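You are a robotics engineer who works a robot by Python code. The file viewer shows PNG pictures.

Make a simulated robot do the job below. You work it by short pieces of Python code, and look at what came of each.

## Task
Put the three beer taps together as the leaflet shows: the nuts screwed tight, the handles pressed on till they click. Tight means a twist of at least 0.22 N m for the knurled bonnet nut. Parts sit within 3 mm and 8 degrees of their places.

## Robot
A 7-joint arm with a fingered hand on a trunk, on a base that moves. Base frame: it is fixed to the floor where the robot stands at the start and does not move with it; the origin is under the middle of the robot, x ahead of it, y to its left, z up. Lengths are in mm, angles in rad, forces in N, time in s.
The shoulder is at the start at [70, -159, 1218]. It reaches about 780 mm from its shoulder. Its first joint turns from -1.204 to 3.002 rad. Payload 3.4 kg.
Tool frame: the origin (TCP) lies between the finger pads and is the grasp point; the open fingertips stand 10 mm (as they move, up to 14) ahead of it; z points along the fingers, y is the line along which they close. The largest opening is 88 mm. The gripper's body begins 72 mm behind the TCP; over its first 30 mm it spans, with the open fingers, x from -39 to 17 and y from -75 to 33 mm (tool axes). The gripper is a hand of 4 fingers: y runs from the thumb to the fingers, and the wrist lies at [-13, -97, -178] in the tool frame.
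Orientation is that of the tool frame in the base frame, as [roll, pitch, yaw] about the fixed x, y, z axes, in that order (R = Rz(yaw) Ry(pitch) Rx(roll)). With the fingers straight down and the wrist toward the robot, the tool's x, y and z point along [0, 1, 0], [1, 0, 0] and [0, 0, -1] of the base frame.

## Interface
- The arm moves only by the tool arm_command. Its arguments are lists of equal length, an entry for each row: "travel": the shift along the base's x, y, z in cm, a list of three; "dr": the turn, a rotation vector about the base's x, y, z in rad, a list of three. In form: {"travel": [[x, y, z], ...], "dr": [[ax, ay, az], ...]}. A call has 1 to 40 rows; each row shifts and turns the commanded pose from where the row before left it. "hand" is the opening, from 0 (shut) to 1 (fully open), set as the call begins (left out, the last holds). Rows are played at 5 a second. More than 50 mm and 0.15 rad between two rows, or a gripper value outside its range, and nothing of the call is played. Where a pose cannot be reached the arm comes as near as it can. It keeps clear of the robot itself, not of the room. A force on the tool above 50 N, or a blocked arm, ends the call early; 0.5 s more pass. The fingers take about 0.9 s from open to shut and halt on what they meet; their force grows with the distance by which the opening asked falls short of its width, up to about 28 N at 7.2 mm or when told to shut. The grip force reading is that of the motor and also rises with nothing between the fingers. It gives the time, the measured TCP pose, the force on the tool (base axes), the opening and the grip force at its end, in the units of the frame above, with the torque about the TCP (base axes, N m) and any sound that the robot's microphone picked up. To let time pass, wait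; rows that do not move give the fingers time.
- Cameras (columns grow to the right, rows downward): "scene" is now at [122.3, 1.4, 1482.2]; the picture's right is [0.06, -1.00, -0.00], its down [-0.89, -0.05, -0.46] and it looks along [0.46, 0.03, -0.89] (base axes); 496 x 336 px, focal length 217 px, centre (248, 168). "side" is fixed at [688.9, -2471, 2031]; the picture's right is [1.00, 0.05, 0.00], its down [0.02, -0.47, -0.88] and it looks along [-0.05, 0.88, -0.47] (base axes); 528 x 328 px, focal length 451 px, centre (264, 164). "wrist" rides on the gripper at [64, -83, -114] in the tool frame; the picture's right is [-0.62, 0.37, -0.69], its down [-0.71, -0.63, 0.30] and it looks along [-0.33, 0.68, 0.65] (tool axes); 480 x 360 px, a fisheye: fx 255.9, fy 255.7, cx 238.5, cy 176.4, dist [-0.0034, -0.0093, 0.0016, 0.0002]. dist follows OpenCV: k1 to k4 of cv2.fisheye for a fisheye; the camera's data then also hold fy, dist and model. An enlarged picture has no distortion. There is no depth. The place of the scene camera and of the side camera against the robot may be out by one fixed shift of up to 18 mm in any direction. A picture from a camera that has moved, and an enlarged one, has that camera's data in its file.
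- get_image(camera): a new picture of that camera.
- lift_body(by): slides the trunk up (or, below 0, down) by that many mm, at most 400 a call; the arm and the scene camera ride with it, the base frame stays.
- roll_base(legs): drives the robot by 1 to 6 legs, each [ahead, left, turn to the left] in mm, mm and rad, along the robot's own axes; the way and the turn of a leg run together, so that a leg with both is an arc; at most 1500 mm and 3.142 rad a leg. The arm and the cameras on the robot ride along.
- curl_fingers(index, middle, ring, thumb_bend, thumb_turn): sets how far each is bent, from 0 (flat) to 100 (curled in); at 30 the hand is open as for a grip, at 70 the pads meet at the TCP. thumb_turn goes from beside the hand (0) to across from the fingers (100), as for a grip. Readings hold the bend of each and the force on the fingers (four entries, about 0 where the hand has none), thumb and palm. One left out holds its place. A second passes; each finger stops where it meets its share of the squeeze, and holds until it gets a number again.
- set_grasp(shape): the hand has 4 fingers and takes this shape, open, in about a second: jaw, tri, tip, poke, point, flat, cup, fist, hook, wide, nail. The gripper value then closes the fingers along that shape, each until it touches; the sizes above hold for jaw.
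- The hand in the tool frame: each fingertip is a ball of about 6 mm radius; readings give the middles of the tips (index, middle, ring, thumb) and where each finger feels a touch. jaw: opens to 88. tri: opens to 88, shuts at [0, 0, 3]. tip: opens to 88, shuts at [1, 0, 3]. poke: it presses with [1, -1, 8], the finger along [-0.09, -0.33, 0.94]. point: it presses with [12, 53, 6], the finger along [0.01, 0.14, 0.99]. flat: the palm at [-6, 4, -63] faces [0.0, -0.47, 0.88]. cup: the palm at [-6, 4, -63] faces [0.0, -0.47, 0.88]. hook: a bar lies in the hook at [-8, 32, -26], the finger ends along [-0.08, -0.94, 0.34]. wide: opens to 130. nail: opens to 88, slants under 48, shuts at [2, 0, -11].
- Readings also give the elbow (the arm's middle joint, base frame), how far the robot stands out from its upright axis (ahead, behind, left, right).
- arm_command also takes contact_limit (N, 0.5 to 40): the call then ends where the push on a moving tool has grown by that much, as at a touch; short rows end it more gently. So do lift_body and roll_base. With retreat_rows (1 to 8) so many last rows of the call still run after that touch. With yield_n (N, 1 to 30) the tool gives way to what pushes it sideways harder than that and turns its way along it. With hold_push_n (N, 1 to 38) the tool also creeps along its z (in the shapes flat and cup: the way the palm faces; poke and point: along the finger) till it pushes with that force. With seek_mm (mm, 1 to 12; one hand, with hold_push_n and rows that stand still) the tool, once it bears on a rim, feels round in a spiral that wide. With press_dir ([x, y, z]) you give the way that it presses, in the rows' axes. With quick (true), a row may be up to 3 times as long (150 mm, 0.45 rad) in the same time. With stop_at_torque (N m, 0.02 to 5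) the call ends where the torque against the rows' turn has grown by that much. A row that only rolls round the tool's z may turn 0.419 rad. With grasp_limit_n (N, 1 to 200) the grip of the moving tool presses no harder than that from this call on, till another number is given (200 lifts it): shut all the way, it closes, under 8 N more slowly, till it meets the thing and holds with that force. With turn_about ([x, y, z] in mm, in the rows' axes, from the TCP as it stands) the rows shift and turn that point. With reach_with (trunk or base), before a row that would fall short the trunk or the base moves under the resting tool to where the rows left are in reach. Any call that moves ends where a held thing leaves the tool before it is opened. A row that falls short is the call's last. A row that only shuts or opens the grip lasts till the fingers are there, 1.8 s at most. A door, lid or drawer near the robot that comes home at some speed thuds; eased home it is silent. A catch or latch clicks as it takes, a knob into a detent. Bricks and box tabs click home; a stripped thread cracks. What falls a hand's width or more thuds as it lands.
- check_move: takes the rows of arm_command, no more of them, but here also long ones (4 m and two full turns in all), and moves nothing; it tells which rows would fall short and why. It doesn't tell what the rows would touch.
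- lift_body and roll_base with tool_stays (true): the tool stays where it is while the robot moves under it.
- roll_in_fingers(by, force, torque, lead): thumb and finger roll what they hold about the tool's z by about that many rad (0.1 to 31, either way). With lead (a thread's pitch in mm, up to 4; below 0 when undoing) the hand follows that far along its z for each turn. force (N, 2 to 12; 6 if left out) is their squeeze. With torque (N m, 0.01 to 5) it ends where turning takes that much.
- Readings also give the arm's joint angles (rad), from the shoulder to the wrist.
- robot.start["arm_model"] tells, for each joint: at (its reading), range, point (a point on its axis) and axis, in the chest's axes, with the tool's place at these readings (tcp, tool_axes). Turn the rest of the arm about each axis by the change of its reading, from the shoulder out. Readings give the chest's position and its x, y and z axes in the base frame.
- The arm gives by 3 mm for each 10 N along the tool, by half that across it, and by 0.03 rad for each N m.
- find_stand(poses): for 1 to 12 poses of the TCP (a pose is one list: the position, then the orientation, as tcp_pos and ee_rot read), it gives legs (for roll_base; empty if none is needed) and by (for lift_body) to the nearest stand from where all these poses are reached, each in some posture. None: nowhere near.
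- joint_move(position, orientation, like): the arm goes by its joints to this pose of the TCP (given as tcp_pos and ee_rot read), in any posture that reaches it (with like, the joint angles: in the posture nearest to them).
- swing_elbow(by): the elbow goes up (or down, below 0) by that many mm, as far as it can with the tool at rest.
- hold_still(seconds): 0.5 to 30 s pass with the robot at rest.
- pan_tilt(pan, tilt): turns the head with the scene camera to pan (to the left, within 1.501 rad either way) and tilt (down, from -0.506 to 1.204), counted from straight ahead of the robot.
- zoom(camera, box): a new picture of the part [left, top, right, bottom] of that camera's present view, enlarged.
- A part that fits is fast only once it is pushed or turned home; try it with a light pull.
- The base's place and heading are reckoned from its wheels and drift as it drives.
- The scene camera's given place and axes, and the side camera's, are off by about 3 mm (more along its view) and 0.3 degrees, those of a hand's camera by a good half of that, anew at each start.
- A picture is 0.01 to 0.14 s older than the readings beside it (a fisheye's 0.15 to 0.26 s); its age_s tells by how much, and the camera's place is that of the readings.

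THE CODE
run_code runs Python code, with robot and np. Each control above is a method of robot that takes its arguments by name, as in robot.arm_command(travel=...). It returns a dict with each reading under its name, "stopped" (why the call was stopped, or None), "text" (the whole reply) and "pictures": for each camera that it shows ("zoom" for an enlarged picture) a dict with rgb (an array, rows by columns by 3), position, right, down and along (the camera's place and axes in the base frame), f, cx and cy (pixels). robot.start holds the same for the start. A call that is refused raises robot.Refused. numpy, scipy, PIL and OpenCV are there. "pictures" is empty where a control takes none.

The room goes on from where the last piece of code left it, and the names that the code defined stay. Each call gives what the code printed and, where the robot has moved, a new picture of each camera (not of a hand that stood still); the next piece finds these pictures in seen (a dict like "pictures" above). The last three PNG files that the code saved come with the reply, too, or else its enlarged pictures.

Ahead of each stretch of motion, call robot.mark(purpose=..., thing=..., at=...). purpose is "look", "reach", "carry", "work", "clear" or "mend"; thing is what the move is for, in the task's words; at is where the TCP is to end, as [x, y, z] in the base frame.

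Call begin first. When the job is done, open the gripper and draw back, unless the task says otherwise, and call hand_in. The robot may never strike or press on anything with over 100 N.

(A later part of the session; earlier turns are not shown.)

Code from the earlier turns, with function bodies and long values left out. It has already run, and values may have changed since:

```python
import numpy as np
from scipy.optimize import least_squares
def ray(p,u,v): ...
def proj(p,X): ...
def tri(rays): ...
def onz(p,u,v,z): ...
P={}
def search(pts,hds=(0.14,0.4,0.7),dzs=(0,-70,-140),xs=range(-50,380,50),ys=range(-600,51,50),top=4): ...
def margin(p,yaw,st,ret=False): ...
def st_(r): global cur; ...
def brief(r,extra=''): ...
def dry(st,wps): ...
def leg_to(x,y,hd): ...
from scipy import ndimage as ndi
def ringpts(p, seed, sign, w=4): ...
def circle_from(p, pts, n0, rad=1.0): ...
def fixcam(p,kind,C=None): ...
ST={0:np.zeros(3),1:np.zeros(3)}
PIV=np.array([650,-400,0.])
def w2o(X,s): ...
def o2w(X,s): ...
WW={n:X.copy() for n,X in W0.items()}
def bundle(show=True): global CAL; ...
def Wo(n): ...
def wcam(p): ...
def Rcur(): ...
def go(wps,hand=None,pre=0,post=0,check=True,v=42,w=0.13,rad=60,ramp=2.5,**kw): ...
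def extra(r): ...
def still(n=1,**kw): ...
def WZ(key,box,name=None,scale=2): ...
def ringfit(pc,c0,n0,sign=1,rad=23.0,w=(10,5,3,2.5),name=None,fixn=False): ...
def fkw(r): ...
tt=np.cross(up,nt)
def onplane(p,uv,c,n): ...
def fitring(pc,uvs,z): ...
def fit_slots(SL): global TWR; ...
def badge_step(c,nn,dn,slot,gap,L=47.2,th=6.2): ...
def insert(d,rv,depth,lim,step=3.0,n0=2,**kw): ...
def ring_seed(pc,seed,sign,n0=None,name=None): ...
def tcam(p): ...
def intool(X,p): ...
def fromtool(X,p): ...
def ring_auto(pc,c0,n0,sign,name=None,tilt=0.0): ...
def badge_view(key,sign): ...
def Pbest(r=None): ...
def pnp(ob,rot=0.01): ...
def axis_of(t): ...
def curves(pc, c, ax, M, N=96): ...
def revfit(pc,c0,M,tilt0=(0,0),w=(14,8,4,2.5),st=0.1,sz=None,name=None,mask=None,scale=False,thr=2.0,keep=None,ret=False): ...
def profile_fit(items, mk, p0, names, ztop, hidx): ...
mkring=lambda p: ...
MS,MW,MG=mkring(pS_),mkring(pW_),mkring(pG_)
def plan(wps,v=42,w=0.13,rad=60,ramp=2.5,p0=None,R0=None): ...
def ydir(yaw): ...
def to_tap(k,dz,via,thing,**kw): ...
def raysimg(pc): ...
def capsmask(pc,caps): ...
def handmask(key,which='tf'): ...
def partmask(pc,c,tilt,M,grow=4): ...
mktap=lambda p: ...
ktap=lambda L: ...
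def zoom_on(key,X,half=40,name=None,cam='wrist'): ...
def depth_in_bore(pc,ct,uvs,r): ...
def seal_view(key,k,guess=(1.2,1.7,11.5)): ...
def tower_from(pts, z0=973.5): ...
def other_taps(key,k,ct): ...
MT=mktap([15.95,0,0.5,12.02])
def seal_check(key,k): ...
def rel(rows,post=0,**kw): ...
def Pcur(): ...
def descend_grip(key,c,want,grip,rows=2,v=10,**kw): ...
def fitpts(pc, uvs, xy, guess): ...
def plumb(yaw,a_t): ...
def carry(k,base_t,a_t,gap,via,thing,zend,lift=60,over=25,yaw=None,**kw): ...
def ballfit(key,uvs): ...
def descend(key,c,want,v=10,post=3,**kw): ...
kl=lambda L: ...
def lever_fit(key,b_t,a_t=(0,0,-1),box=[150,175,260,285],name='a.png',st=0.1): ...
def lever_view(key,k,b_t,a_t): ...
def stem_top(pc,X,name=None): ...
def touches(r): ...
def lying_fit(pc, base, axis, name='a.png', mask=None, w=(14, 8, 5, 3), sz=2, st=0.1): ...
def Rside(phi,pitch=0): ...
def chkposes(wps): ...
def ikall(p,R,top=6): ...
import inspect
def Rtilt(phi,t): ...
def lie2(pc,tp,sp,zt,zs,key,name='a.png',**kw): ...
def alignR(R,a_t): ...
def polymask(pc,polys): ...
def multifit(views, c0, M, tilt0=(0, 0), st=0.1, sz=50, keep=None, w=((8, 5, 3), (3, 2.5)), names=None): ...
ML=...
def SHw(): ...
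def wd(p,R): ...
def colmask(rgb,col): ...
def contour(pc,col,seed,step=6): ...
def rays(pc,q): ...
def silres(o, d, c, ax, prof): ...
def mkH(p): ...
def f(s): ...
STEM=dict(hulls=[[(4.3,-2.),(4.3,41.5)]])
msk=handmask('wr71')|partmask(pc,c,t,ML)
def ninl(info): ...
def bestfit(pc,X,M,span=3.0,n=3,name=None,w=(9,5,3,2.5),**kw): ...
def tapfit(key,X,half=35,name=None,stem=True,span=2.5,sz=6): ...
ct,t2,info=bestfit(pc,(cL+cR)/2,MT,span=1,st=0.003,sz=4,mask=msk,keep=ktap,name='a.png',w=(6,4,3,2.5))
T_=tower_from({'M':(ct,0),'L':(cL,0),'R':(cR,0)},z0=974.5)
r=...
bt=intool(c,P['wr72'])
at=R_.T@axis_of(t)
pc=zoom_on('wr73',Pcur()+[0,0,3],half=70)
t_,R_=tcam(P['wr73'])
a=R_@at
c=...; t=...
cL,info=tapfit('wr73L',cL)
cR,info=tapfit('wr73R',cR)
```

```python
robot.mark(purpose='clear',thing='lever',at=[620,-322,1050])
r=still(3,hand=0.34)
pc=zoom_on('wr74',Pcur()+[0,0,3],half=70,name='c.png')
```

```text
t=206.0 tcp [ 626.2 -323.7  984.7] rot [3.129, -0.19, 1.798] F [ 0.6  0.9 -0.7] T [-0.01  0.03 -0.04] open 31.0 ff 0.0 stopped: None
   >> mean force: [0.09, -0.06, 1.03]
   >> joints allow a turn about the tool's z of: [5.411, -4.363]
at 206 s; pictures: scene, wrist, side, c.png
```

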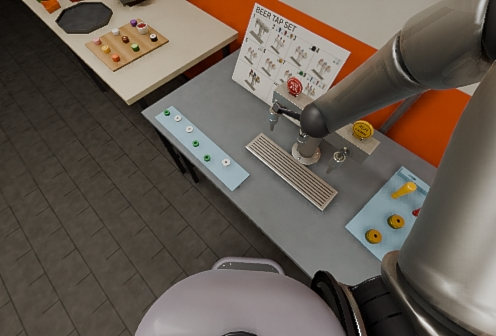

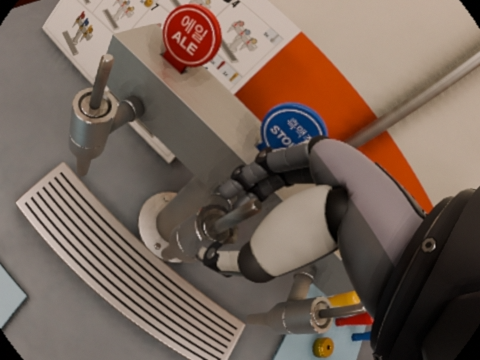

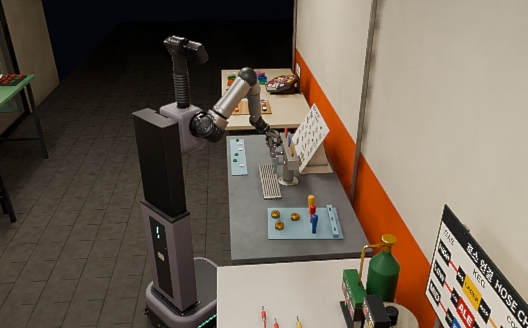

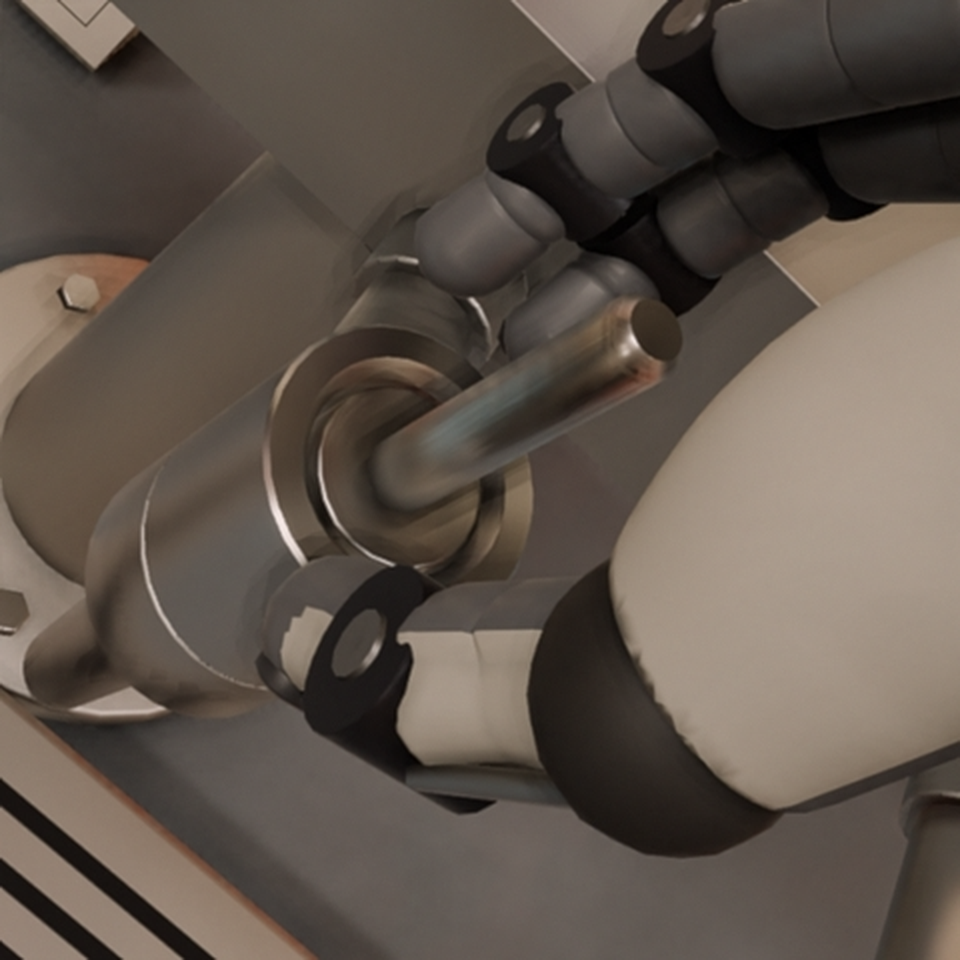

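```python
def stemz(key,X,name=None):
    pj=zoom_on(key,X+[0,0,20],50); c,t,info=bestfit(pj,X+[0,0,-17.8],dict(hulls=[ML['hulls'][1]],rings=[(9.4,15.9,'near'),(2.8,58.6,'all')]),span=1,st=0.05,sz=3,mask=handmask(key,'t'),keep=lambda L:L[:,2]>15.8,name=name); return c-X,axis_of(t).round(3).tolist(),info
cL,info=tapfit('wr74L',cL); cR,info=tapfit('wr74R',cR); cM=(cL+cR)/2; print(cL,cM,cR)
for k,X in zip('LMR',(cL,cM,cR)): print(k,stemz('wr74s'+k,X))
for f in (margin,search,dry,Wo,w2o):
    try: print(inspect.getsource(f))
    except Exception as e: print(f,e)
print({k:Wo(k).round(1).tolist() for k in W})
```

```text
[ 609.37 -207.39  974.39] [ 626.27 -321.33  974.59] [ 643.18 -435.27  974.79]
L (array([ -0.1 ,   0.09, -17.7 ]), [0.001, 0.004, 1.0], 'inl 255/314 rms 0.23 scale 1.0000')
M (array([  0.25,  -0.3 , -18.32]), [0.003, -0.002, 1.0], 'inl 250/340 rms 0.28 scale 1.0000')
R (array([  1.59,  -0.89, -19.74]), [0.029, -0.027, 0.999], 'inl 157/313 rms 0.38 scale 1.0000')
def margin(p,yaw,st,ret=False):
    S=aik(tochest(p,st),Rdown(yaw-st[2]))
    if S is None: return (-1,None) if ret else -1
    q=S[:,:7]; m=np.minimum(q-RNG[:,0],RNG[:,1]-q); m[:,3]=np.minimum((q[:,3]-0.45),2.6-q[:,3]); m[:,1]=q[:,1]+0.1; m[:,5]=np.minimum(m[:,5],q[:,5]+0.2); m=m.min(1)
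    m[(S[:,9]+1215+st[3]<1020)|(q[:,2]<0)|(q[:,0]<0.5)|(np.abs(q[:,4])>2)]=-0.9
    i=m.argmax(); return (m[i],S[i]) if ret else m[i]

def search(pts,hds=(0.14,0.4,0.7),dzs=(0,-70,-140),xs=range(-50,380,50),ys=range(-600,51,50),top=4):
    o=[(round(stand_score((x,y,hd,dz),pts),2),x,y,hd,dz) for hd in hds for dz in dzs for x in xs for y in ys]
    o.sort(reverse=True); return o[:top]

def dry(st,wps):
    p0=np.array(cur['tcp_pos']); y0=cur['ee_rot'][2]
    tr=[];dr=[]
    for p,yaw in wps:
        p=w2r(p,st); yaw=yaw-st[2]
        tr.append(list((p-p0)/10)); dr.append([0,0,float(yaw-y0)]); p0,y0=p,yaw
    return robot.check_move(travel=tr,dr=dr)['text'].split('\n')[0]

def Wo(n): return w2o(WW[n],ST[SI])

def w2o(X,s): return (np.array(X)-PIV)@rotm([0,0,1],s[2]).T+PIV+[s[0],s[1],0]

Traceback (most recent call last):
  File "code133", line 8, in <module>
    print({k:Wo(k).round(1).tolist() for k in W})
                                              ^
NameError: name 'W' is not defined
at 206 s; pictures: 667_zoom.png, 670_zoom.png, 673_zoom.png
```

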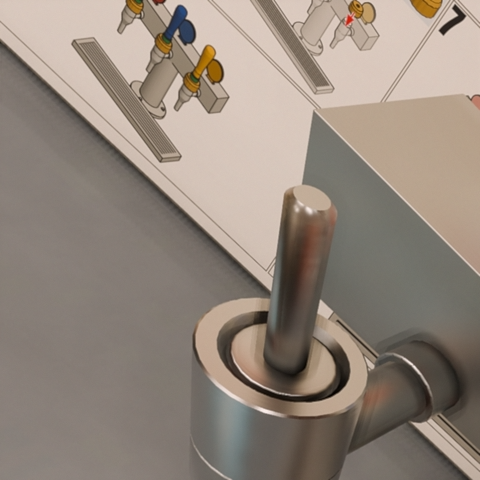

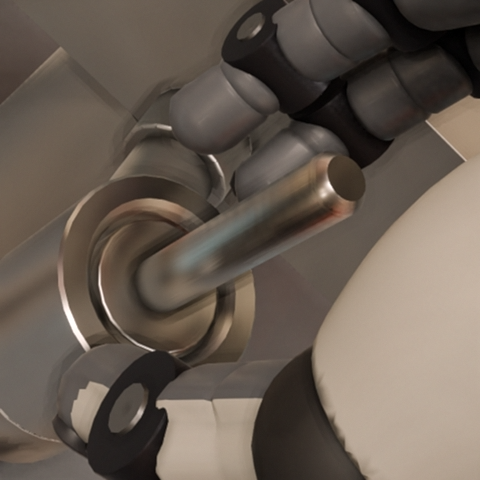

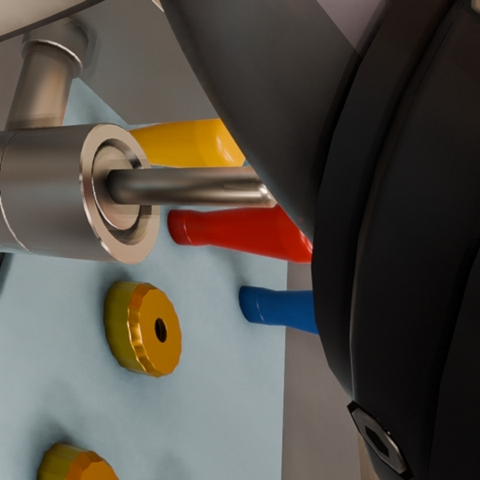

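```python
print({k:Wo(k).round(1).tolist() for k in WW})
print(ST,PIV)
TAP={'L':np.array([610.0,-207.9,974.6]),'M':np.array([627.1,-321.8,974.6]),'R':np.array([644.2,-435.5,974.6])}
yaws=np.arange(0.0,3.6,0.3)
def bestyaw(p,st):
    m=[margin(np.array(p,float),y,st) for y in yaws]; i=int(np.argmax(m)); return round(float(m[i]),2),round(float(yaws[i]),1)
T={'w1':(398,124,778),'g1':(375,177,778),'w3':(438,-167,778),'L':(610,-208,985),'Lh':(610,-208,1105),'Mh':(627,-322,1105),'R':(644,-435,985),'Rh':(644,-435,1105),'nA':(655,-661,780),'nB':(677,-752,780),'nC':(750,-675,780),'hy':(827,-622,845),'hr':(832,-702,845),'hb':(837,-783,845)}
for st in [(60,-360,0.95,0),(60,-360,0.95,-70),(110,-400,0.95,-40),(140,-400,0.87,-40),(140,-400,0.87,-100),(120,-380,0.6,-60),(180,-330,0.4,-60)]:
    print(st,{k:bestyaw(p,st) for k,p in T.items()})
```

```text
{'tapL': [609.8, -206.3, 973.7], 'tapM': [626.8, -320.1, 973.6], 'tapR': [643.9, -434.1, 973.6], 'slotL': [694.0, -193.9, 979.3], 'slotM': [711.0, -307.7, 979.3], 'slotR': [728.4, -421.5, 979.3], 'cFR': [708.8, -479.3, 979.3], 'cBR': [763.2, -471.6, 979.3], 'nutA': [655.5, -660.7, 790.9], 'nutB': [677.3, -752.5, 790.9], 'nutC': [750.0, -675.1, 790.9], 'levA': [794.6, -673.5, 825.2], 'levB': [866.0, -666.2, 825.2], 'levC': [886.6, -603.4, 825.3], 'hY': [825.4, -618.5, 860.0], 'hR': [830.7, -699.1, 860.0], 'hB': [835.7, -778.5, 860.0], 'bY': [923.5, -694.7, 818.0], 'bR': [929.1, -774.1, 817.8], 'bB': [919.3, -613.9, 816.7], 'matNL': [613.1, -587.9, 765.7], 'matNR': [630.3, -837.2, 765.7], 'matFL': [952.1, -566.7, 765.7], 'g1': [375.1, 179.2, 778.9], 'w1': [397.9, 126.3, 775.3], 'w2': [408.1, 49.2, 775.3], 'g2': [392.6, -25.8, 778.9], 'g3': [393.2, -106.3, 778.9], 'w3': [439.9, -164.4, 775.3], 'k1': [394.6, -167.5, 778.8], 'k2': [419.5,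 -251.4, 778.8], 'k3': [460.4, -238.2, 778.8], 'lmatNR': [393.6, -268.5, 765.7], 'lmatFR': [481.1, -255.3, 765.7], 'lmatNL': [324.6, 196.3, 765.7], 'lmatFL': [412.9, 209.4, 765.7]}
{0: array([0., 0., 0.]), 1: array([-1.64,  8.61,  0.01])} [ 650. -400.    0.]
(60, -360, 0.95, 0) {'w1': (0.43, 3.0), 'g1': (0.15, 3.0), 'w3': (0.69, 3.3), 'L': (0.65, 0.3), 'Lh': (0.51, 2.1), 'Mh': (0.49, 3.0), 'R': (0.75, 3.0), 'Rh': (0.52, 1.8), 'nA': (0.9, 0.9), 'nB': (0.42, 0.9), 'nC': (0.23, 0.9), 'hy': (-1.0, 0.0), 'hr': (-1.0, 0.0), 'hb': (-1.0, 0.0)}
(60, -360, 0.95, -70) {'w1': (0.53, 3.0), 'g1': (0.3, 3.0), 'w3': (0.61, 0.0), 'L': (0.48, 2.1), 'Lh': (0.47, 3.3), 'Mh': (0.43, 1.8), 'R': (0.57, 3.0), 'Rh': (0.45, 1.5), 'nA': (1.06, 0.6), 'nB': (0.69, 0.9), 'nC': (0.55, 0.9), 'hy': (0.24, 1.2), 'hr': (-1.0, 0.0), 'hb': (-1.0, 0.0)}
(110, -400, 0.95, -40) {'w1': (0.3, 3.0), 'g1': (-0.03, 3.0), 'w3': (0.55, 1.5), 'L': (0.57, 0.6), 'Lh': (0.48, 2.4), 'Mh': (0.48, 3.3), 'R': (0.69, 3.0), 'Rh': (0.43, 3.0), 'nA': (0.96, 0.0), 'nB': (0.99, 0.6), 'nC': (0.89, 0.9), 'hy': (0.73, 1.2), 'hr': (0.45, 0.9), 'hb': (-1.0, 0.0)}
(140, -400, 0.87, -40) {'w1': (0.15, 3.0), 'g1': (-1.0, 0.0), 'w3': (0.49, 1.8), 'L': (0.57, 0.9), 'Lh': (0.42, 2.4), 'Mh': (0.41, 3.3), 'R': (0.66, 3.3), 'Rh': (0.42, 3.0), 'nA': (0.93, 2.4), 'nB': (1.07, 0.3), 'nC': (1.03, 0.9), 'hy': (0.93, 1.2), 'hr': (0.7, 0.9), 'hb': (0.3, 0.9)}
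(140, -400, 0.87, -100) {'w1': (0.21, 3.0), 'g1': (-0.07, 3.0), 'w3': (0.43, 0.0), 'L': (0.45, 0.6), 'Lh': (0.51, 2.4), 'Mh': (0.36, 2.4), 'R': (0.56, 3.0), 'Rh': (0.33, 2.1), 'nA': (0.94, 2.4), 'nB': (1.02, 0.0), 'nC': (1.0, 0.6), 'hy': (1.01, 0.9), 'hr': (0.8, 0.9), 'hb': (0.45, 0.9)}
(120, -380, 0.6, -60) {'w1': (-0.16, 3.0), 'g1': (-1.0, 0.0), 'w3': (0.54, 3.3), 'L': (0.61, 1.2), 'Lh': (0.61, 2.4), 'Mh': (0.45, 2.1), 'R': (0.59, 3.0), 'Rh': (0.41, 3.0), 'nA': (0.79, 0.6), 'nB': (1.06, 0.6), 'nC': (0.9, 0.6), 'hy': (0.77, 1.2), 'hr': (0.53, 1.2), 'hb': (0.03, 0.9)}
(180, -330, 0.4, -60) {'w1': (-0.23, 3.3), 'g1': (-0.57, 3.0), 'w3': (0.43, 3.3), 'L': (0.51, 1.2), 'Lh': (0.5, 1.5), 'Mh': (0.35, 2.4), 'R': (0.54, 3.0), 'Rh': (0.33, 2.1), 'nA': (0.83, 2.4), 'nB': (0.96, 0.6), 'nC': (1.06, 0.6), 'hy': (0.95, 0.9), 'hr': (0.74, 0.9), 'hb': (0.37, 0.9)}
at 206 s; pictures: none, as the robot has not moved
```

```python
p=Pcur()
r=go([(p+[0,0,42],Rcur()),(p+[-18,10,75],2.0)],v=26,rad=20)
w2=Wo('w2')
robot.mark(purpose='reach',thing='white washer',at=[398,124,777])
leg=leg_to(70,-365,0.93); print(leg)
r=st_(robot.roll_base(legs=[leg])); brief(r); extra(r); print(r['robot x, y, heading'],r['joint angles'],r['trunk travel left (down, up)'])
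```

```text
rows 7 t=208.0 tcp [ 607.9 -312.4 1059.3] rot [-3.14, 0.001, 2.004] F [ 0.  -0.1 -0.1] T [ 0.02 -0.01  0.  ] open 31.0 ff 0.1 stopped: None
   >> joints allow a turn about the tool's z of: [5.411, -4.189]
[119.00241319321093, 252.11902056115045, 0.06000000000000005]
 t=210.3 tcp [ 467.5  -41.6 1059.2] rot [-3.141, 0.004, 2.065] F [0.  0.2 0.7] T [ 0.03 -0.01 -0.05] open 31.0 ff 0.0 stopped: None
[73.6, -365.5, 0.924] [2.69, -0.009, 0.22, 2.084, 1.674, 0.449, -1.204] [-842.0, -2.0]
at 210 s; pictures: scene, wrist, side
```

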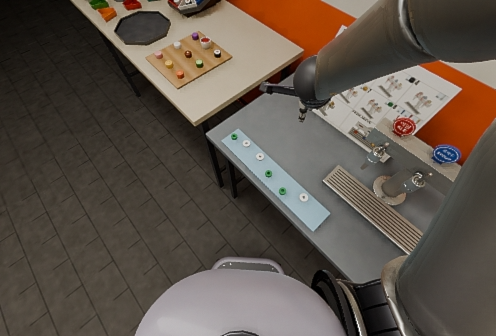

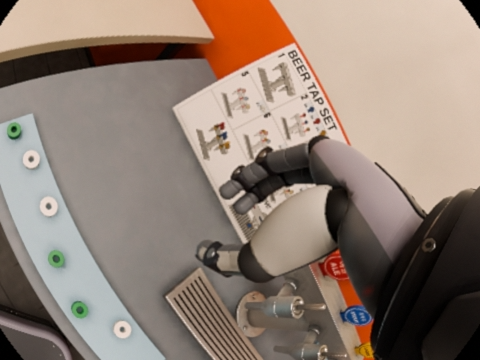

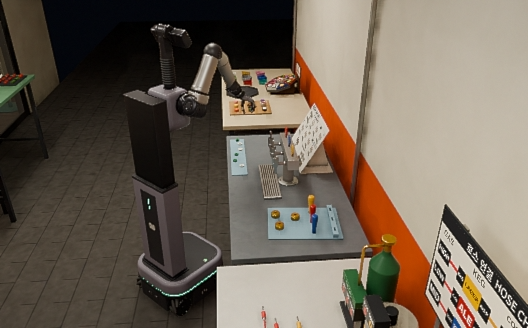

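```python
def coarse(pc,X,col,rad=120):
    # centroid of the coloured (or white) blob nearest to X's place in the picture
    f=pc['rgb'].astype(np.float32)
    if col=='w': s=f.sum(2); m=(f[...,0]>f[...,2]*0.97)&(s>np.median(s)*1.02)
    else: m=colmask(pc['rgb'],col)>0
    m=ndi.binary_opening(m,iterations=2); m=ndi.binary_fill_holes(m); lab,n=ndi.label(m); u,v=proj(pc,X); best=None
    for i in range(1,n+1):
        yy,xx=np.nonzero(lab==i)
        if len(yy)<300: continue
        d=np.hypot(xx.mean()-u,yy.mean()-v)
        if best is None or d<best[0]: best=(d,xx.mean(),yy.mean())
    return onz(pc,best[1],best[2],X[2])
ZM=767.5
res={}
for n in ['g1','w1','w2','g2','g3','w3']:
    M_=MW if n[0]=='w' else MG; hh=8.7 if n[0]=='w' else 12.1; X=np.r_[Wo(n)[:2],ZM]; out=[]
    for cam,half in (('scene',16),('wrist',26)):
        pj=zoom_on('%s75%s'%(cam[:2],n),X+[0,0,hh/2],half,cam=cam)
        X0=coarse(pj,X+[0,0,hh/2],n[0])-[0,0,hh/2]
        c,t,info=revfit(pj,X0,M_,st=1e-3,sz=0.05,w=(10,5,3),name={'scene':'a.png','wrist':'b.png'}[cam] if n=='w1' else None); out.append((pj,c)); print(n,cam,c-X,info)
    T=tri([ray(p_,*proj(p_,c_)) for p_,c_ in out]); res[n]=(X,out[0][1],out[1][1],T[0]); print('    ',T)
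```

```text
g1 scene [ 0.67 -3.72  0.  ] inl 191/200 rms 0.20 scale 1.0000
g1 wrist [ 0.21 -4.15  0.  ] inl 162/199 rms 0.46 scale 1.0000
     (array([375.21, 174.29, 769.28]), [0.09, 0.09])
w1 scene [ 0.27 -3.9   0.  ] inl 111/196 rms 0.25 scale 1.0000
w1 wrist [ 0.23 -3.96 -0.  ] inl 110/196 rms 0.38 scale 1.0000
     (array([398.11, 122.28, 767.67]), [0.01, 0.01])
w2 scene [ 0.26 -3.86  0.  ] inl 106/196 rms 0.26 scale 1.0000
w2 wrist [ 0.53 -3.68  0.  ] inl 97/194 rms 0.36 scale 1.0000
     (array([408.71,  45.7 , 766.67]), [0.04, 0.04])
g2 scene [ 0.18 -3.74  0.  ] inl 186/198 rms 0.33 scale 1.0000
g2 wrist [ 0.45 -3.68  0.  ] inl 128/194 rms 0.41 scale 1.0000
     (array([392.96, -29.42, 767.04]), [0.09, 0.09])
g3 scene [ 0.21 -3.84  0.  ] inl 180/198 rms 0.35 scale 1.0000
g3 wrist [ 0.45 -3.98  0.  ] inl 131/196 rms 0.38 scale 1.0000
     (array([ 393.58, -110.18,  767.49]), [0.14, 0.14])
w3 scene [ 0.44 -3.82  0.  ] inl 116/196 rms 0.30 scale 1.0000
w3 wrist [ 1.   -4.08  0.  ] inl 131/196 rms 0.40 scale 1.0000
     (array([ 440.6 , -168.34,  767.52]), [0.29, 0.29])
at 210 s; pictures: a.png, b.png
```

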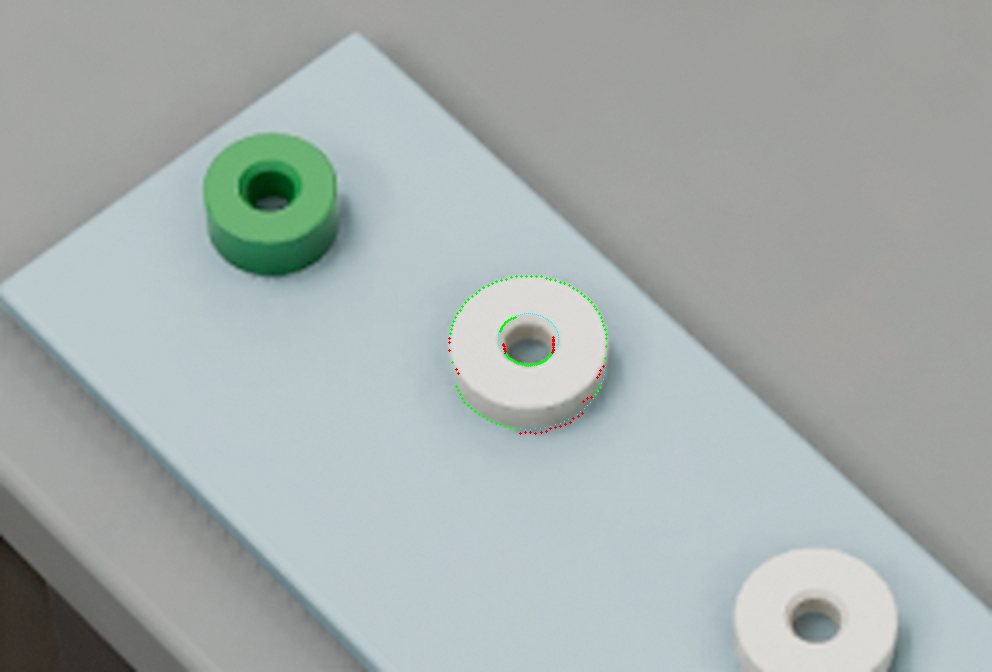

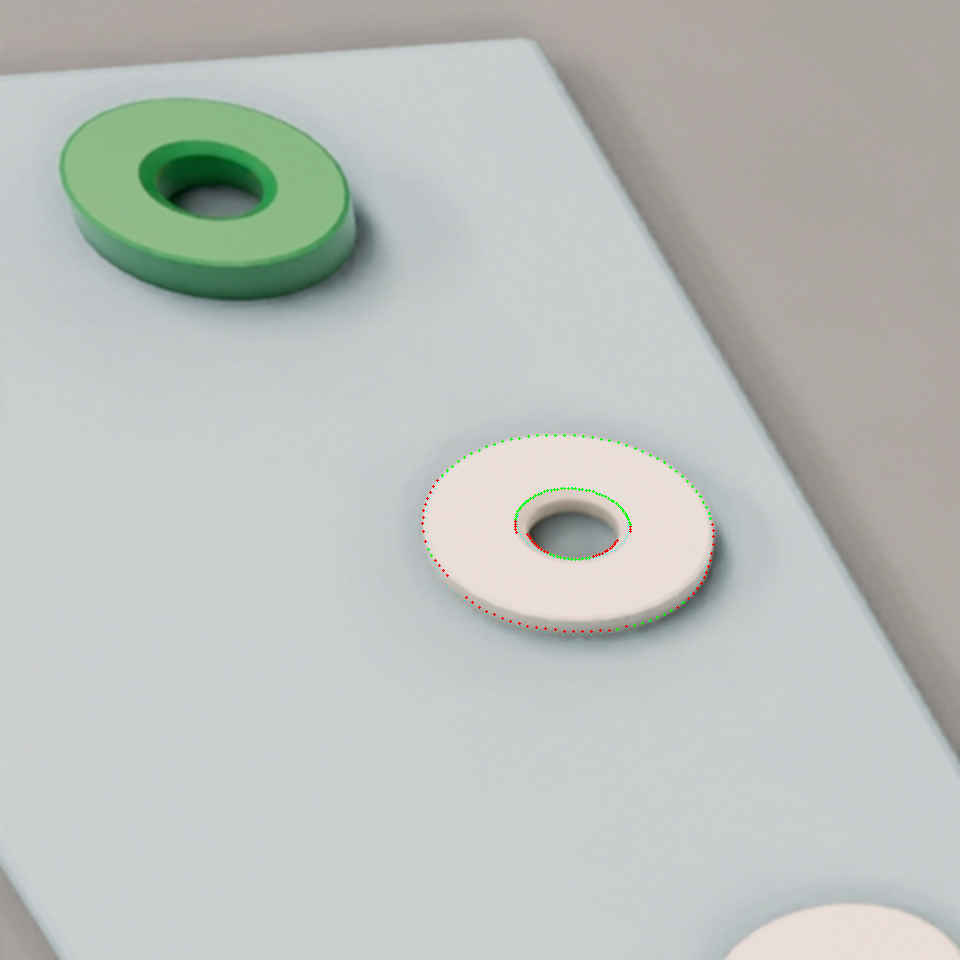

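```python
SHIFT=np.array([0.35,-3.85,0])
PARTS={n:np.r_[(v[1]+v[2])[:2]/2,ZM] for n,v in res.items()}
for k in 'LM':
    X=Wo('tap'+k)+SHIFT+[0,0,1]
    pj=zoom_on('sc75'+k,X,14,cam='scene'); c,_,info=bestfit(pj,X,MT,span=1.5,st=1e-3,sz=0.05,mask=partmask(pj,X,(0,0),STEM,grow=8),keep=ktap,name='a.png'); 
    pw=zoom_on('wr75'+k,X,22); cw,_,info2=bestfit(pw,X,MT,span=1.5,st=1e-3,sz=2,mask=partmask(pw,X,(0,0),STEM,grow=8),keep=ktap,name='b.png')
    print(k,X,c-X,info,cw-X,info2,tri([ray(pj,*proj(pj,c)),ray(pw,*proj(pw,cw))]))
st=(73.6,-365.5,0.924,-50)
for n in ('w1','w2','w3','g1'): print(n,[round(float(margin(PARTS[n]+[0,0,11],y,st)),2) for y in (1.8,2.1,2.4,2.7,3.0,3.3)])
for k in 'LMR': print(k,[round(float(margin(TAP[k]+[0,0,55],y,st)),2) for y in (1.2,1.5,1.8,2.1,2.4,2.7,3.0,3.3)])
```

```text
L [ 610.2  -210.13  974.65] [-0.29  0.07 -0.  ] inl 132/222 rms 0.29 scale 1.0000 [-0.31  1.57  1.49] inl 133/240 rms 0.24 scale 1.0000 (array([ 610.94, -209.85,  974.48]), [0.66, 0.66])
M [ 627.17 -323.99  974.64] [-0.16  0.22 -0.  ] inl 130/227 rms 0.29 scale 1.0000 [0.08 1.86 2.01] inl 119/236 rms 0.26 scale 1.0000 (array([ 627.73, -323.6 ,  975.19]), [0.92, 0.92])
w1 [0.09, 0.23, 0.33, 0.41, 0.45, 0.08]
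w2 [0.41, 0.52, 0.61, 0.69, 0.71, 0.43]
w3 [0.4, 0.36, 0.35, 0.38, 0.44, 0.53]
g1 [-1.0, -0.09, 0.07, 0.16, 0.2, 0.11]
L [0.39, 0.41, 0.46, -0.11, 0.44, 0.03, 0.13, -0.21]
M [0.24, 0.36, 0.36, 0.41, 0.1, 0.16, 0.45, 0.58]
R [0.4, 0.4, 0.45, 0.11, 0.15, 0.48, 0.55, 0.31]
at 210 s; pictures: a.png, b.png
```

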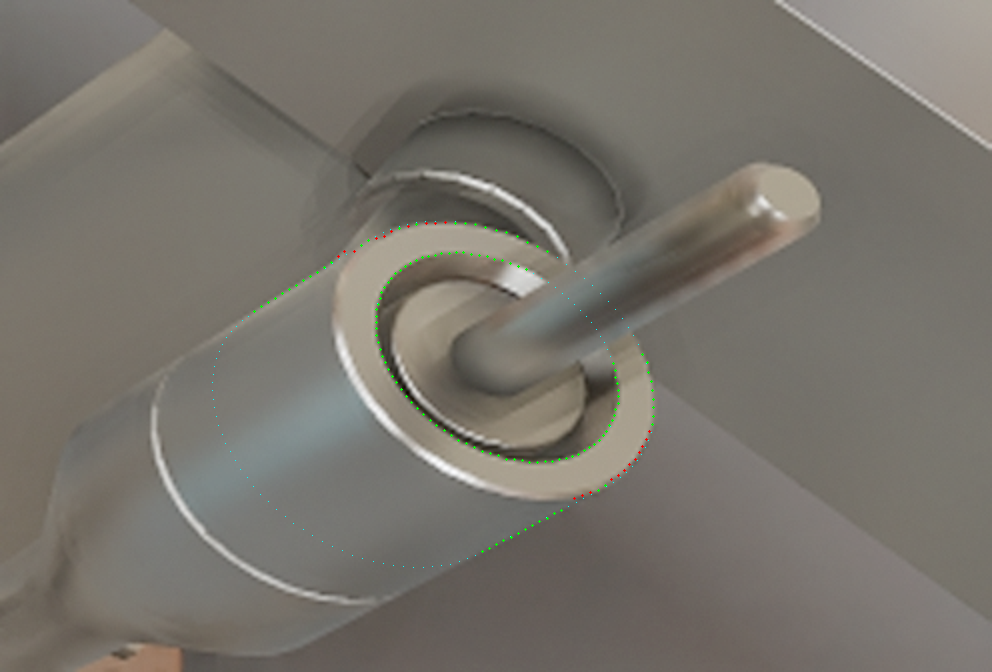

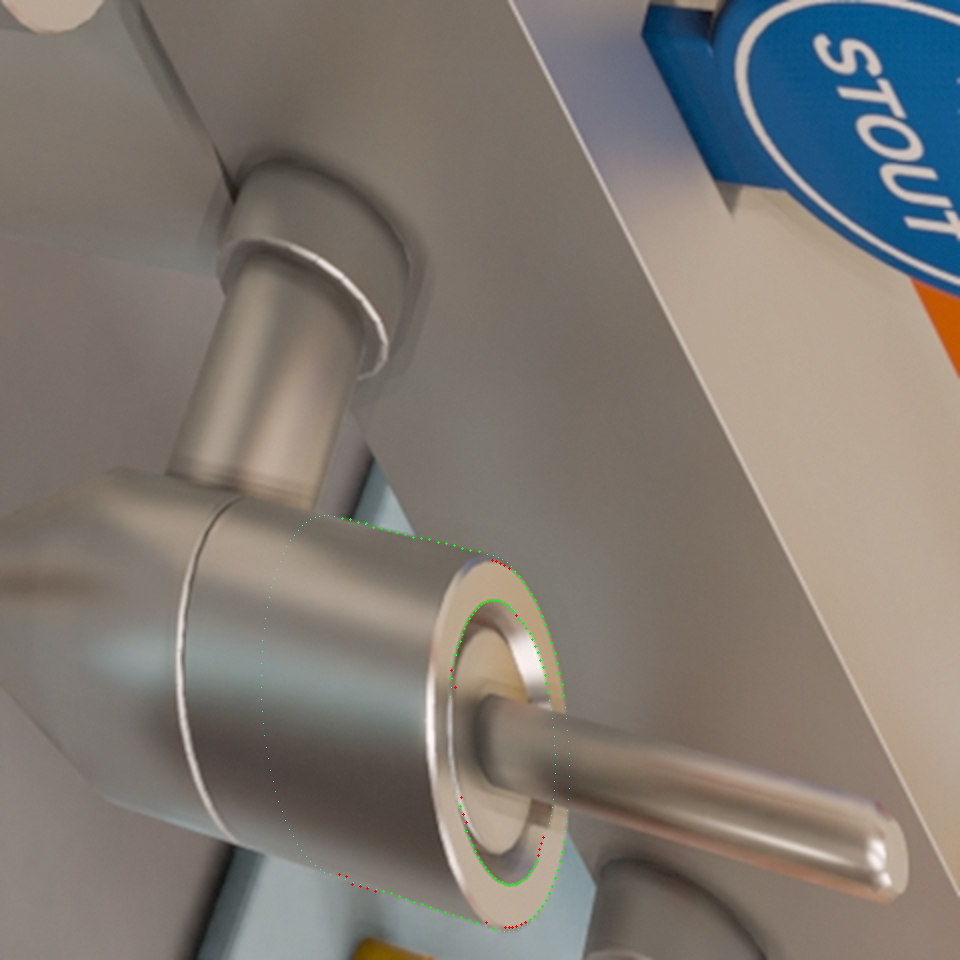

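```python
TAP={'L':np.array([610.4,-209.9,974.6]),'M':np.array([627.4,-323.7,974.6]),'R':np.array([644.4,-437.5,974.6])}
r=st_(robot.lift_body(by=-50)); brief(r); print(r['trunk travel left (down, up)'])
X=PARTS['w1']
for yw,yt in ((2.7,2.1),(2.4,2.1),(2.7,2.4),(2.4,1.8)):
    print(yw,yt,chkposes([(X+[8,-15,90],yw),(X+[0,0,11],yw),(X+[0,0,70],yw),((540,-130,1040),yt),(TAP['L']+[0,0,70],yt),(TAP['L']+[0,0,11],yt)])[:200])
```

```text
t=211.4 tcp [ 467.6  -44.  1011.2] rot [3.14, 0.002, 2.064] F [-0.8 -0.5 -0.4] T [ 0.   -0.01  0.  ] open 31.0 ff 0.0 stopped: None
[-792.0, 48.0]
2.7 2.1 every row is in reach
2.4 2.1 every row is in reach
2.7 2.4 every row is in reach
2.4 1.8 every row is in reach
at 211 s; pictures: scene, wrist, side
```

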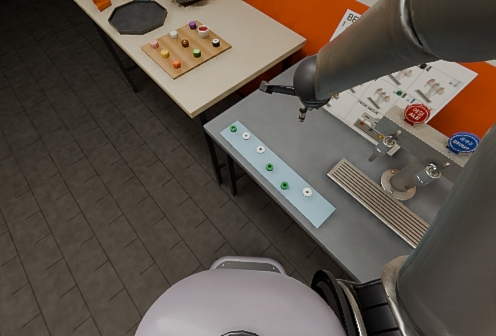

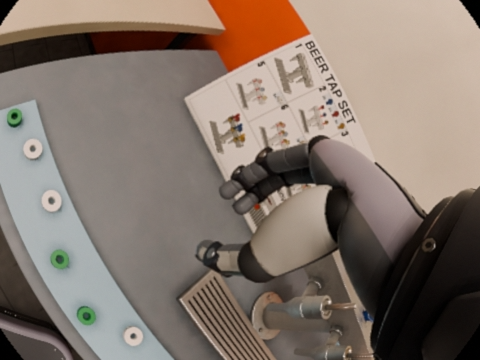

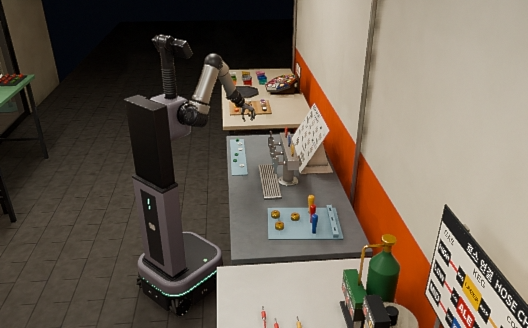

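```python
def ringfit(key,X,M_,hh,name='a.png',half=45,sz=1.5,st=1e-3,w=(14,8,4,3),tilt0=(0,0),span=1.5,mk='tf'):
    pc=zoom_on(key,X+[0,0,hh/2],half); c,t,info=bestfit(pc,X,M_,span=span,st=st,sz=sz,mask=handmask(key,mk),name=name,w=w,tilt0=tilt0)
    print(key,c,'tilt',t.round(3).tolist(),info,'tool',intool(c,P[key])); return pc,c,t
X=PARTS['w1']
r=go([(X+[6,-12,95],2.6),(X+[0,0,27],2.6)],hand=0.47,post=3)
print(r['joint angles'],r['fingertips'])
pc,c,t=ringfit('wr76',X,MW,8,sz=3)
```

```text
rows 13 t=214.9 tcp [398.3 122.2 794.3] rot [3.141, 0.002, 2.6] F [ 0.   1.  -0.2] T [ 0.01 -0.01  0.  ] open 40.2 ff 0.0 stopped: None
   >> mean force: [0.09, -0.34, -0.15]
   >> joints allow a turn about the tool's z of: [1.222, -1.396]
[1.805, -0.206, 0.307, 1.281, 1.138, 0.337, -1.138] [[8.4, 26.0, 2.7], [-6.3, 27.2, 2.8], [-21.1, -5.9, -47.2], [-1.8, -26.8, 2.9]]
wr76 [397.85 119.61 768.95] tilt [-0.0, 0.0] inl 95/210 rms 0.41 scale 1.0000 tool [ 0.69 -1.99 26.76]
at 215 s; pictures: scene, wrist, side, a.png
```

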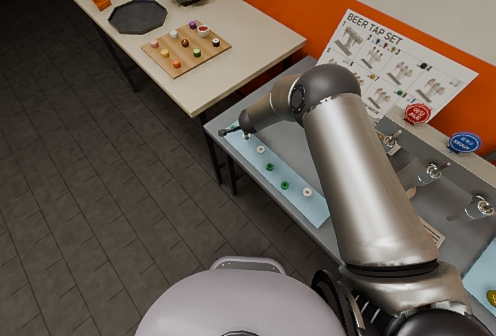

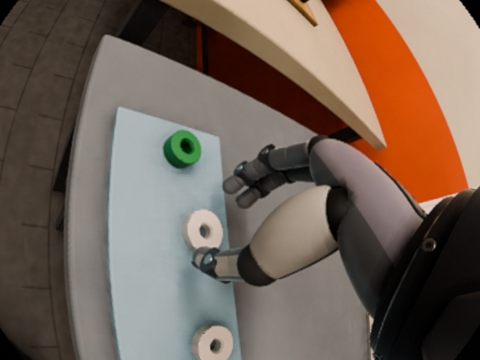

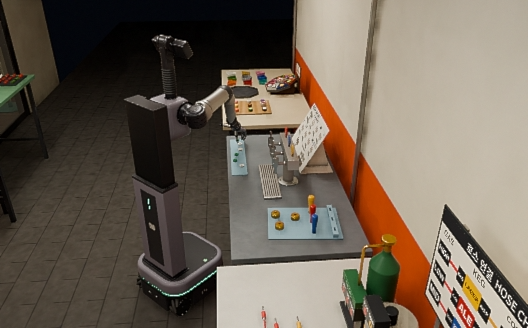

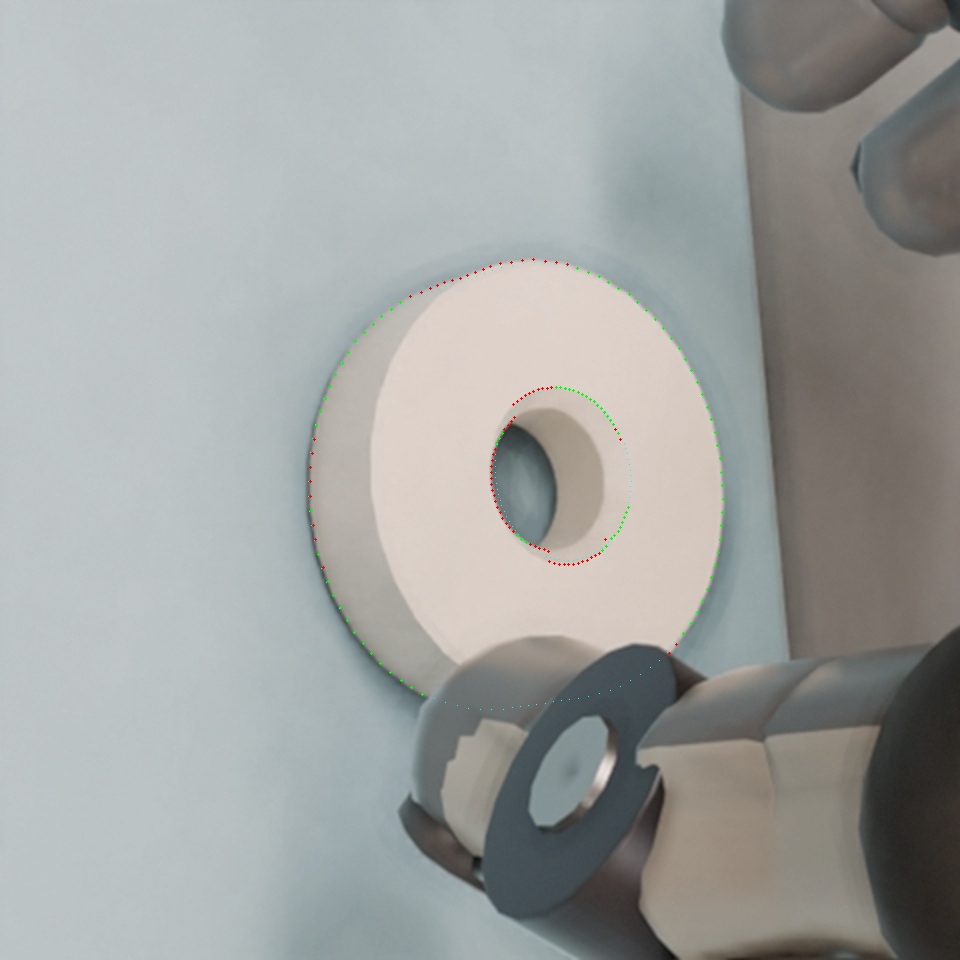

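```python
def ringres(pc,c,r,pts):
    return [np.linalg.norm((onz(pc,u/2,v/2,c[2])-c)[:2])-r for u,v in pts]
obs=[]
for n in ('w1','w2','g1'):
    M_=MW if n[0]=='w' else MG
    pj,cj,_=ringfit('wr76'+n,PARTS[n]+(c-X),M_,8,name=None,sz=0.3,half=40); obs.append((ray(pj,*proj(pj,cj+[0,0,5])),PARTS[n]+[0,0,5]))
def camshift(obs):
    s=least_squares(lambda x:np.concatenate([np.cross(Y+x-o,d) for (o,d),Y in obs]),np.zeros(3)); return s.x,np.abs(s.fun).max()
dsh,e=camshift(obs); print(dsh,e,'tool',intool(X+dsh,P['wr76']))
c0=X+dsh
G=[[(371,450),(385,360),(440,292),(530,261),(620,290),(690,370),(723,500),(700,610),(380,545),(420,625)],[(310,490),(325,400),(370,328),(330,590),(380,665)],[(604,480),(590,435),(550,408),(595,525)],[(630,480),(555,387),(570,564),(492,470)],[(556,490),(545,448),(515,425),(548,535)]]
def f(x):
    c=np.r_[x[:2],c0[2]]; R,h,ri,rc,dc,db=x[2:]
    return np.r_[ringres(pc,c+[0,0,h],R,G[0]),ringres(pc,c,R,G[1]),ringres(pc,c+[0,0,h-dc],ri,G[2]),ringres(pc,c+[0,0,h],rc,G[3]),ringres(pc,c+[0,0,db],ri,G[4]),(dc-(rc-ri))]
s=least_squares(f,np.r_[c0[:2],14,8,4.5,5.6,1,0.5]); print(s.x-np.r_[c0[:2],[0]*6],np.abs(s.fun).max())
```

```text
wr76w1 [397.98 119.58 768.92] tilt [-0.0, 0.0] inl 105/224 rms 0.38 scale 1.0000 tool [ 0.57 -1.95 26.79]
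wr76w2 [408.38  42.63 768.92] tilt [0.0, 0.0] inl 113/234 rms 0.32 scale 1.0000 tool [-48.02 -62.54  27.03]
wr76g1 [374.62 171.52 770.39] tilt [0.0, -0.0] inl 162/220 rms 0.40 scale 1.0000 tool [47.35 30.51 25.09]
[-0.14 -2.8   1.43] 0.03635410580753984 tool [ 0.52 -1.96 26.78]
[ 0.61  0.25 14.61  6.91  4.77  5.79  1.02  0.64] 0.4766902214655895
at 215 s; pictures: 739_zoom.png, 742_zoom.png, 745_zoom.png
```

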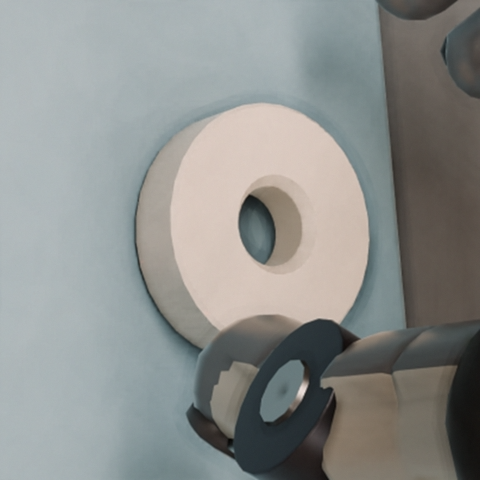

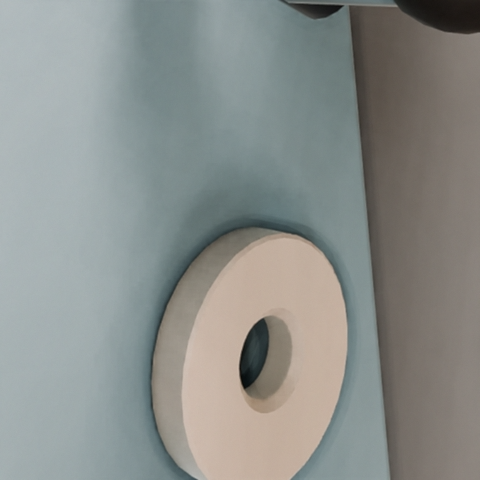

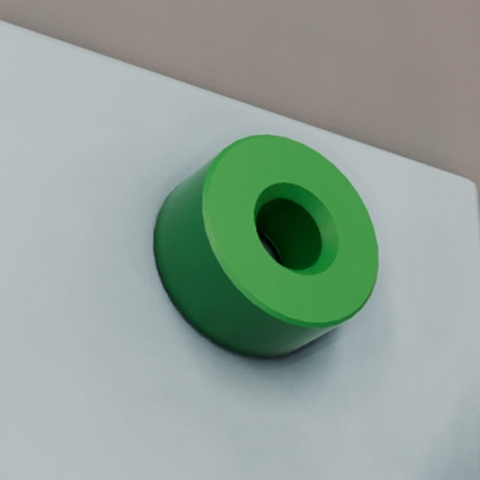

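```python
r=descend('wr76',X+dsh,(0.7,1.0,10.0),post=1); extra(r)
r=still(2,hand=0,grasp_limit_n=4); print(r['finger forces'],r['fingertips'])
pc,c,t=ringfit('wr77',fromtool([0.7,1.0,10],wcam(robot.get_image(camera='wrist')['pictures']['wrist'])),MW,8,st=0.1,sz=1,mk='t')
```

```text
[ -1.3   -2.67 -16.78] t=216.0 tcp [398.6 119.3 778.5] rot [3.141, 0.002, 2.6] F [0.4 0.3 0. ] T [0.01 0.   0.04] open 40.2 ff 0.0 stopped: None
   >> joints allow a turn about the tool's z of: [1.047, -1.396]
 t=217.6 tcp [398.6 119.4 778.7] rot [3.141, 0.002, 2.6] F [0.1 0.  0.6] T [-0.01  0.03 -0.01] open 22.4 ff 3.0 stopped: None
   >> mean force: [0.1, -0.05, 0.16]
   >> touch: [[6.1, 11.5, 3.6], [-5.6, 10.4, 3.0], -, [-0.2, -15.6, 2.9]]
   >> joints allow a turn about the tool's z of: [1.047, -1.396]
[2.1, 1.1, 0.0, 0.1, 3.4, 0.0] [[8.5, 15.6, 5.1], [-6.3, 14.8, 3.6], [-20.7, -6.5, -49.4], [-0.5, -20.4, 2.4]]
wr77 [394.58 119.64 768.62] tilt [-0.002, 0.022] inl 81/219 rms 0.33 scale 1.0000 tool [ 1.73 -1.21 11.3 ]
at 218 s; pictures: scene, wrist, side, a.png
```

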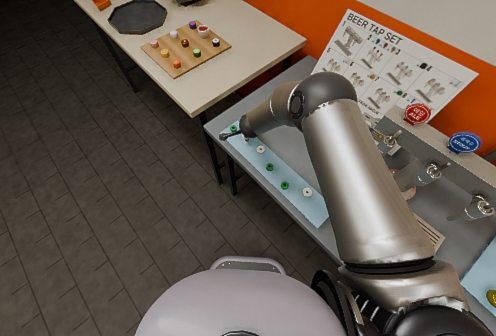

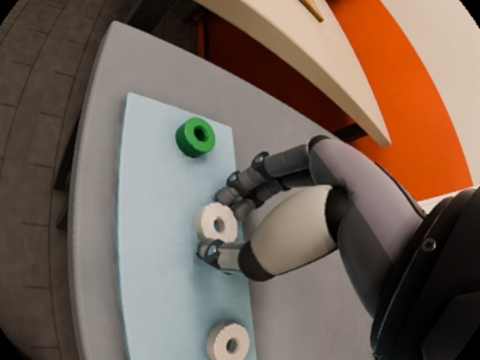

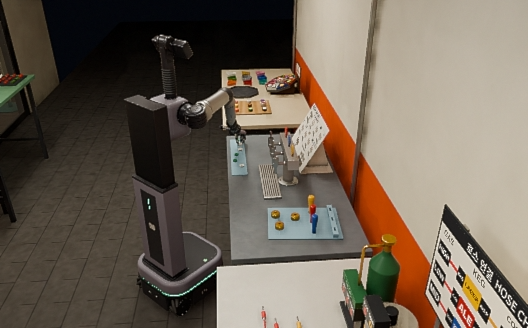

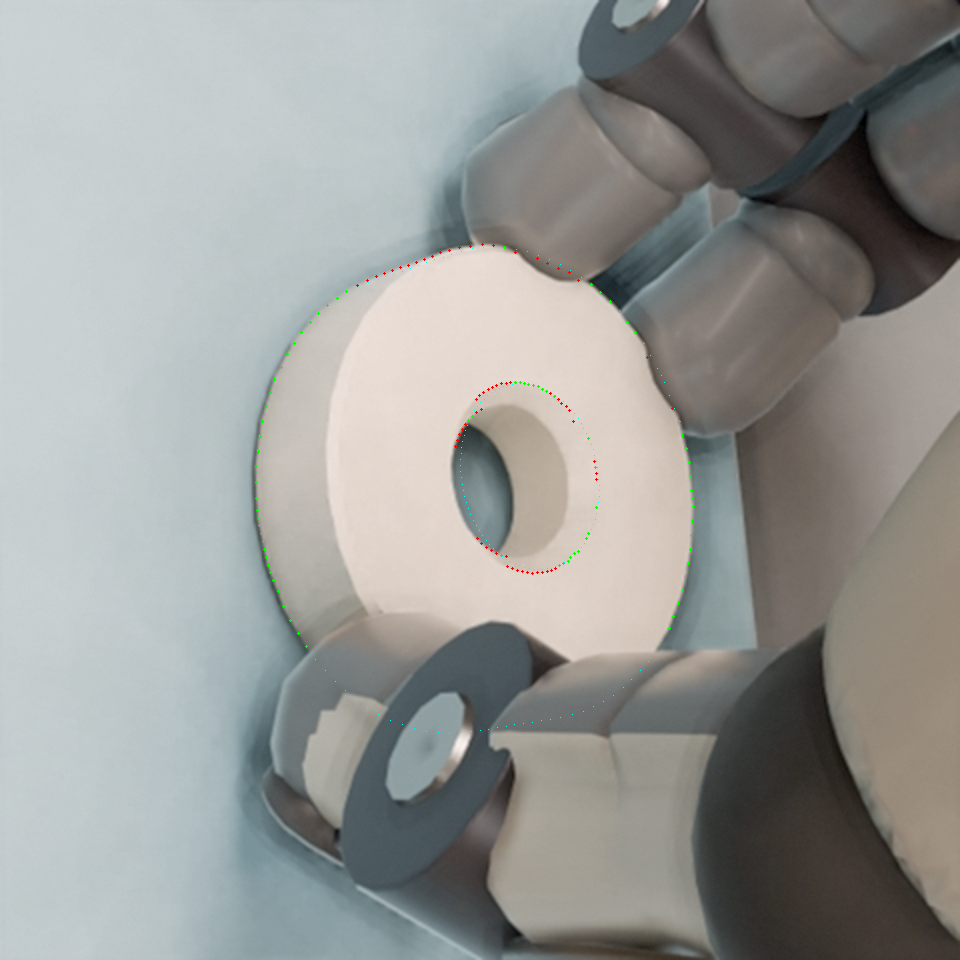

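```python
MW={'hulls':[[(13.8,0.0),(14.3,0.5),(14.3,7.6),(13.8,8.1)]],'rings':[(5.7,8.1,'far'),(14.1,7.8,'near')]}
pc,c,t=ringfit('wr77',c,MW,8,st=0.1,sz=1,mk='t',name=None); bt=intool(c,P['wr77'])
robot.mark(purpose='carry',thing='white washer',at=(TAP['L']+[0,0,11]).round().tolist())
r=rel([[0,0,3],[0,0,4],[0,0,3]],post=3); print(r['finger forces'])
def held(bt): return fromtool(bt,robot.get_image(camera='wrist')['pictures']['wrist'])
pc,c,t=ringfit('wr78',held(bt),MW,8,st=0.15,sz=1,mk='t')
```

```text
wr77 [394.89 119.77 768.59] tilt [0.001, -0.007] inl 97/209 rms 0.32 scale 1.0000 tool [ 1.53 -0.94 11.33]
 t=218.9 tcp [398.2 119.6 789. ] rot [3.141, 0.004, 2.6] F [-0.2 -0.3 -1.2] T [-0.01 -0.01 -0.01] open 22.8 ff 4.2 stopped: None
   >> mean force: [-0.13, -0.43, -0.04]
   >> touch: [[4.8, 10.3, 4.3], [-5.0, 10.5, 2.8], -, [0.5, -16.4, 4.3]]
   >> joints allow a turn about the tool's z of: [1.222, -1.396]
[2.4, 1.1, 0.0, 0.1, 3.3, 0.0]
wr78 [396.09 119.34 777.92] tilt [-0.014, -0.067] inl 105/209 rms 0.29 scale 1.0000 tool [ 1.85 -1.36 10.92]
at 219 s; pictures: scene, wrist, side, a.png
```

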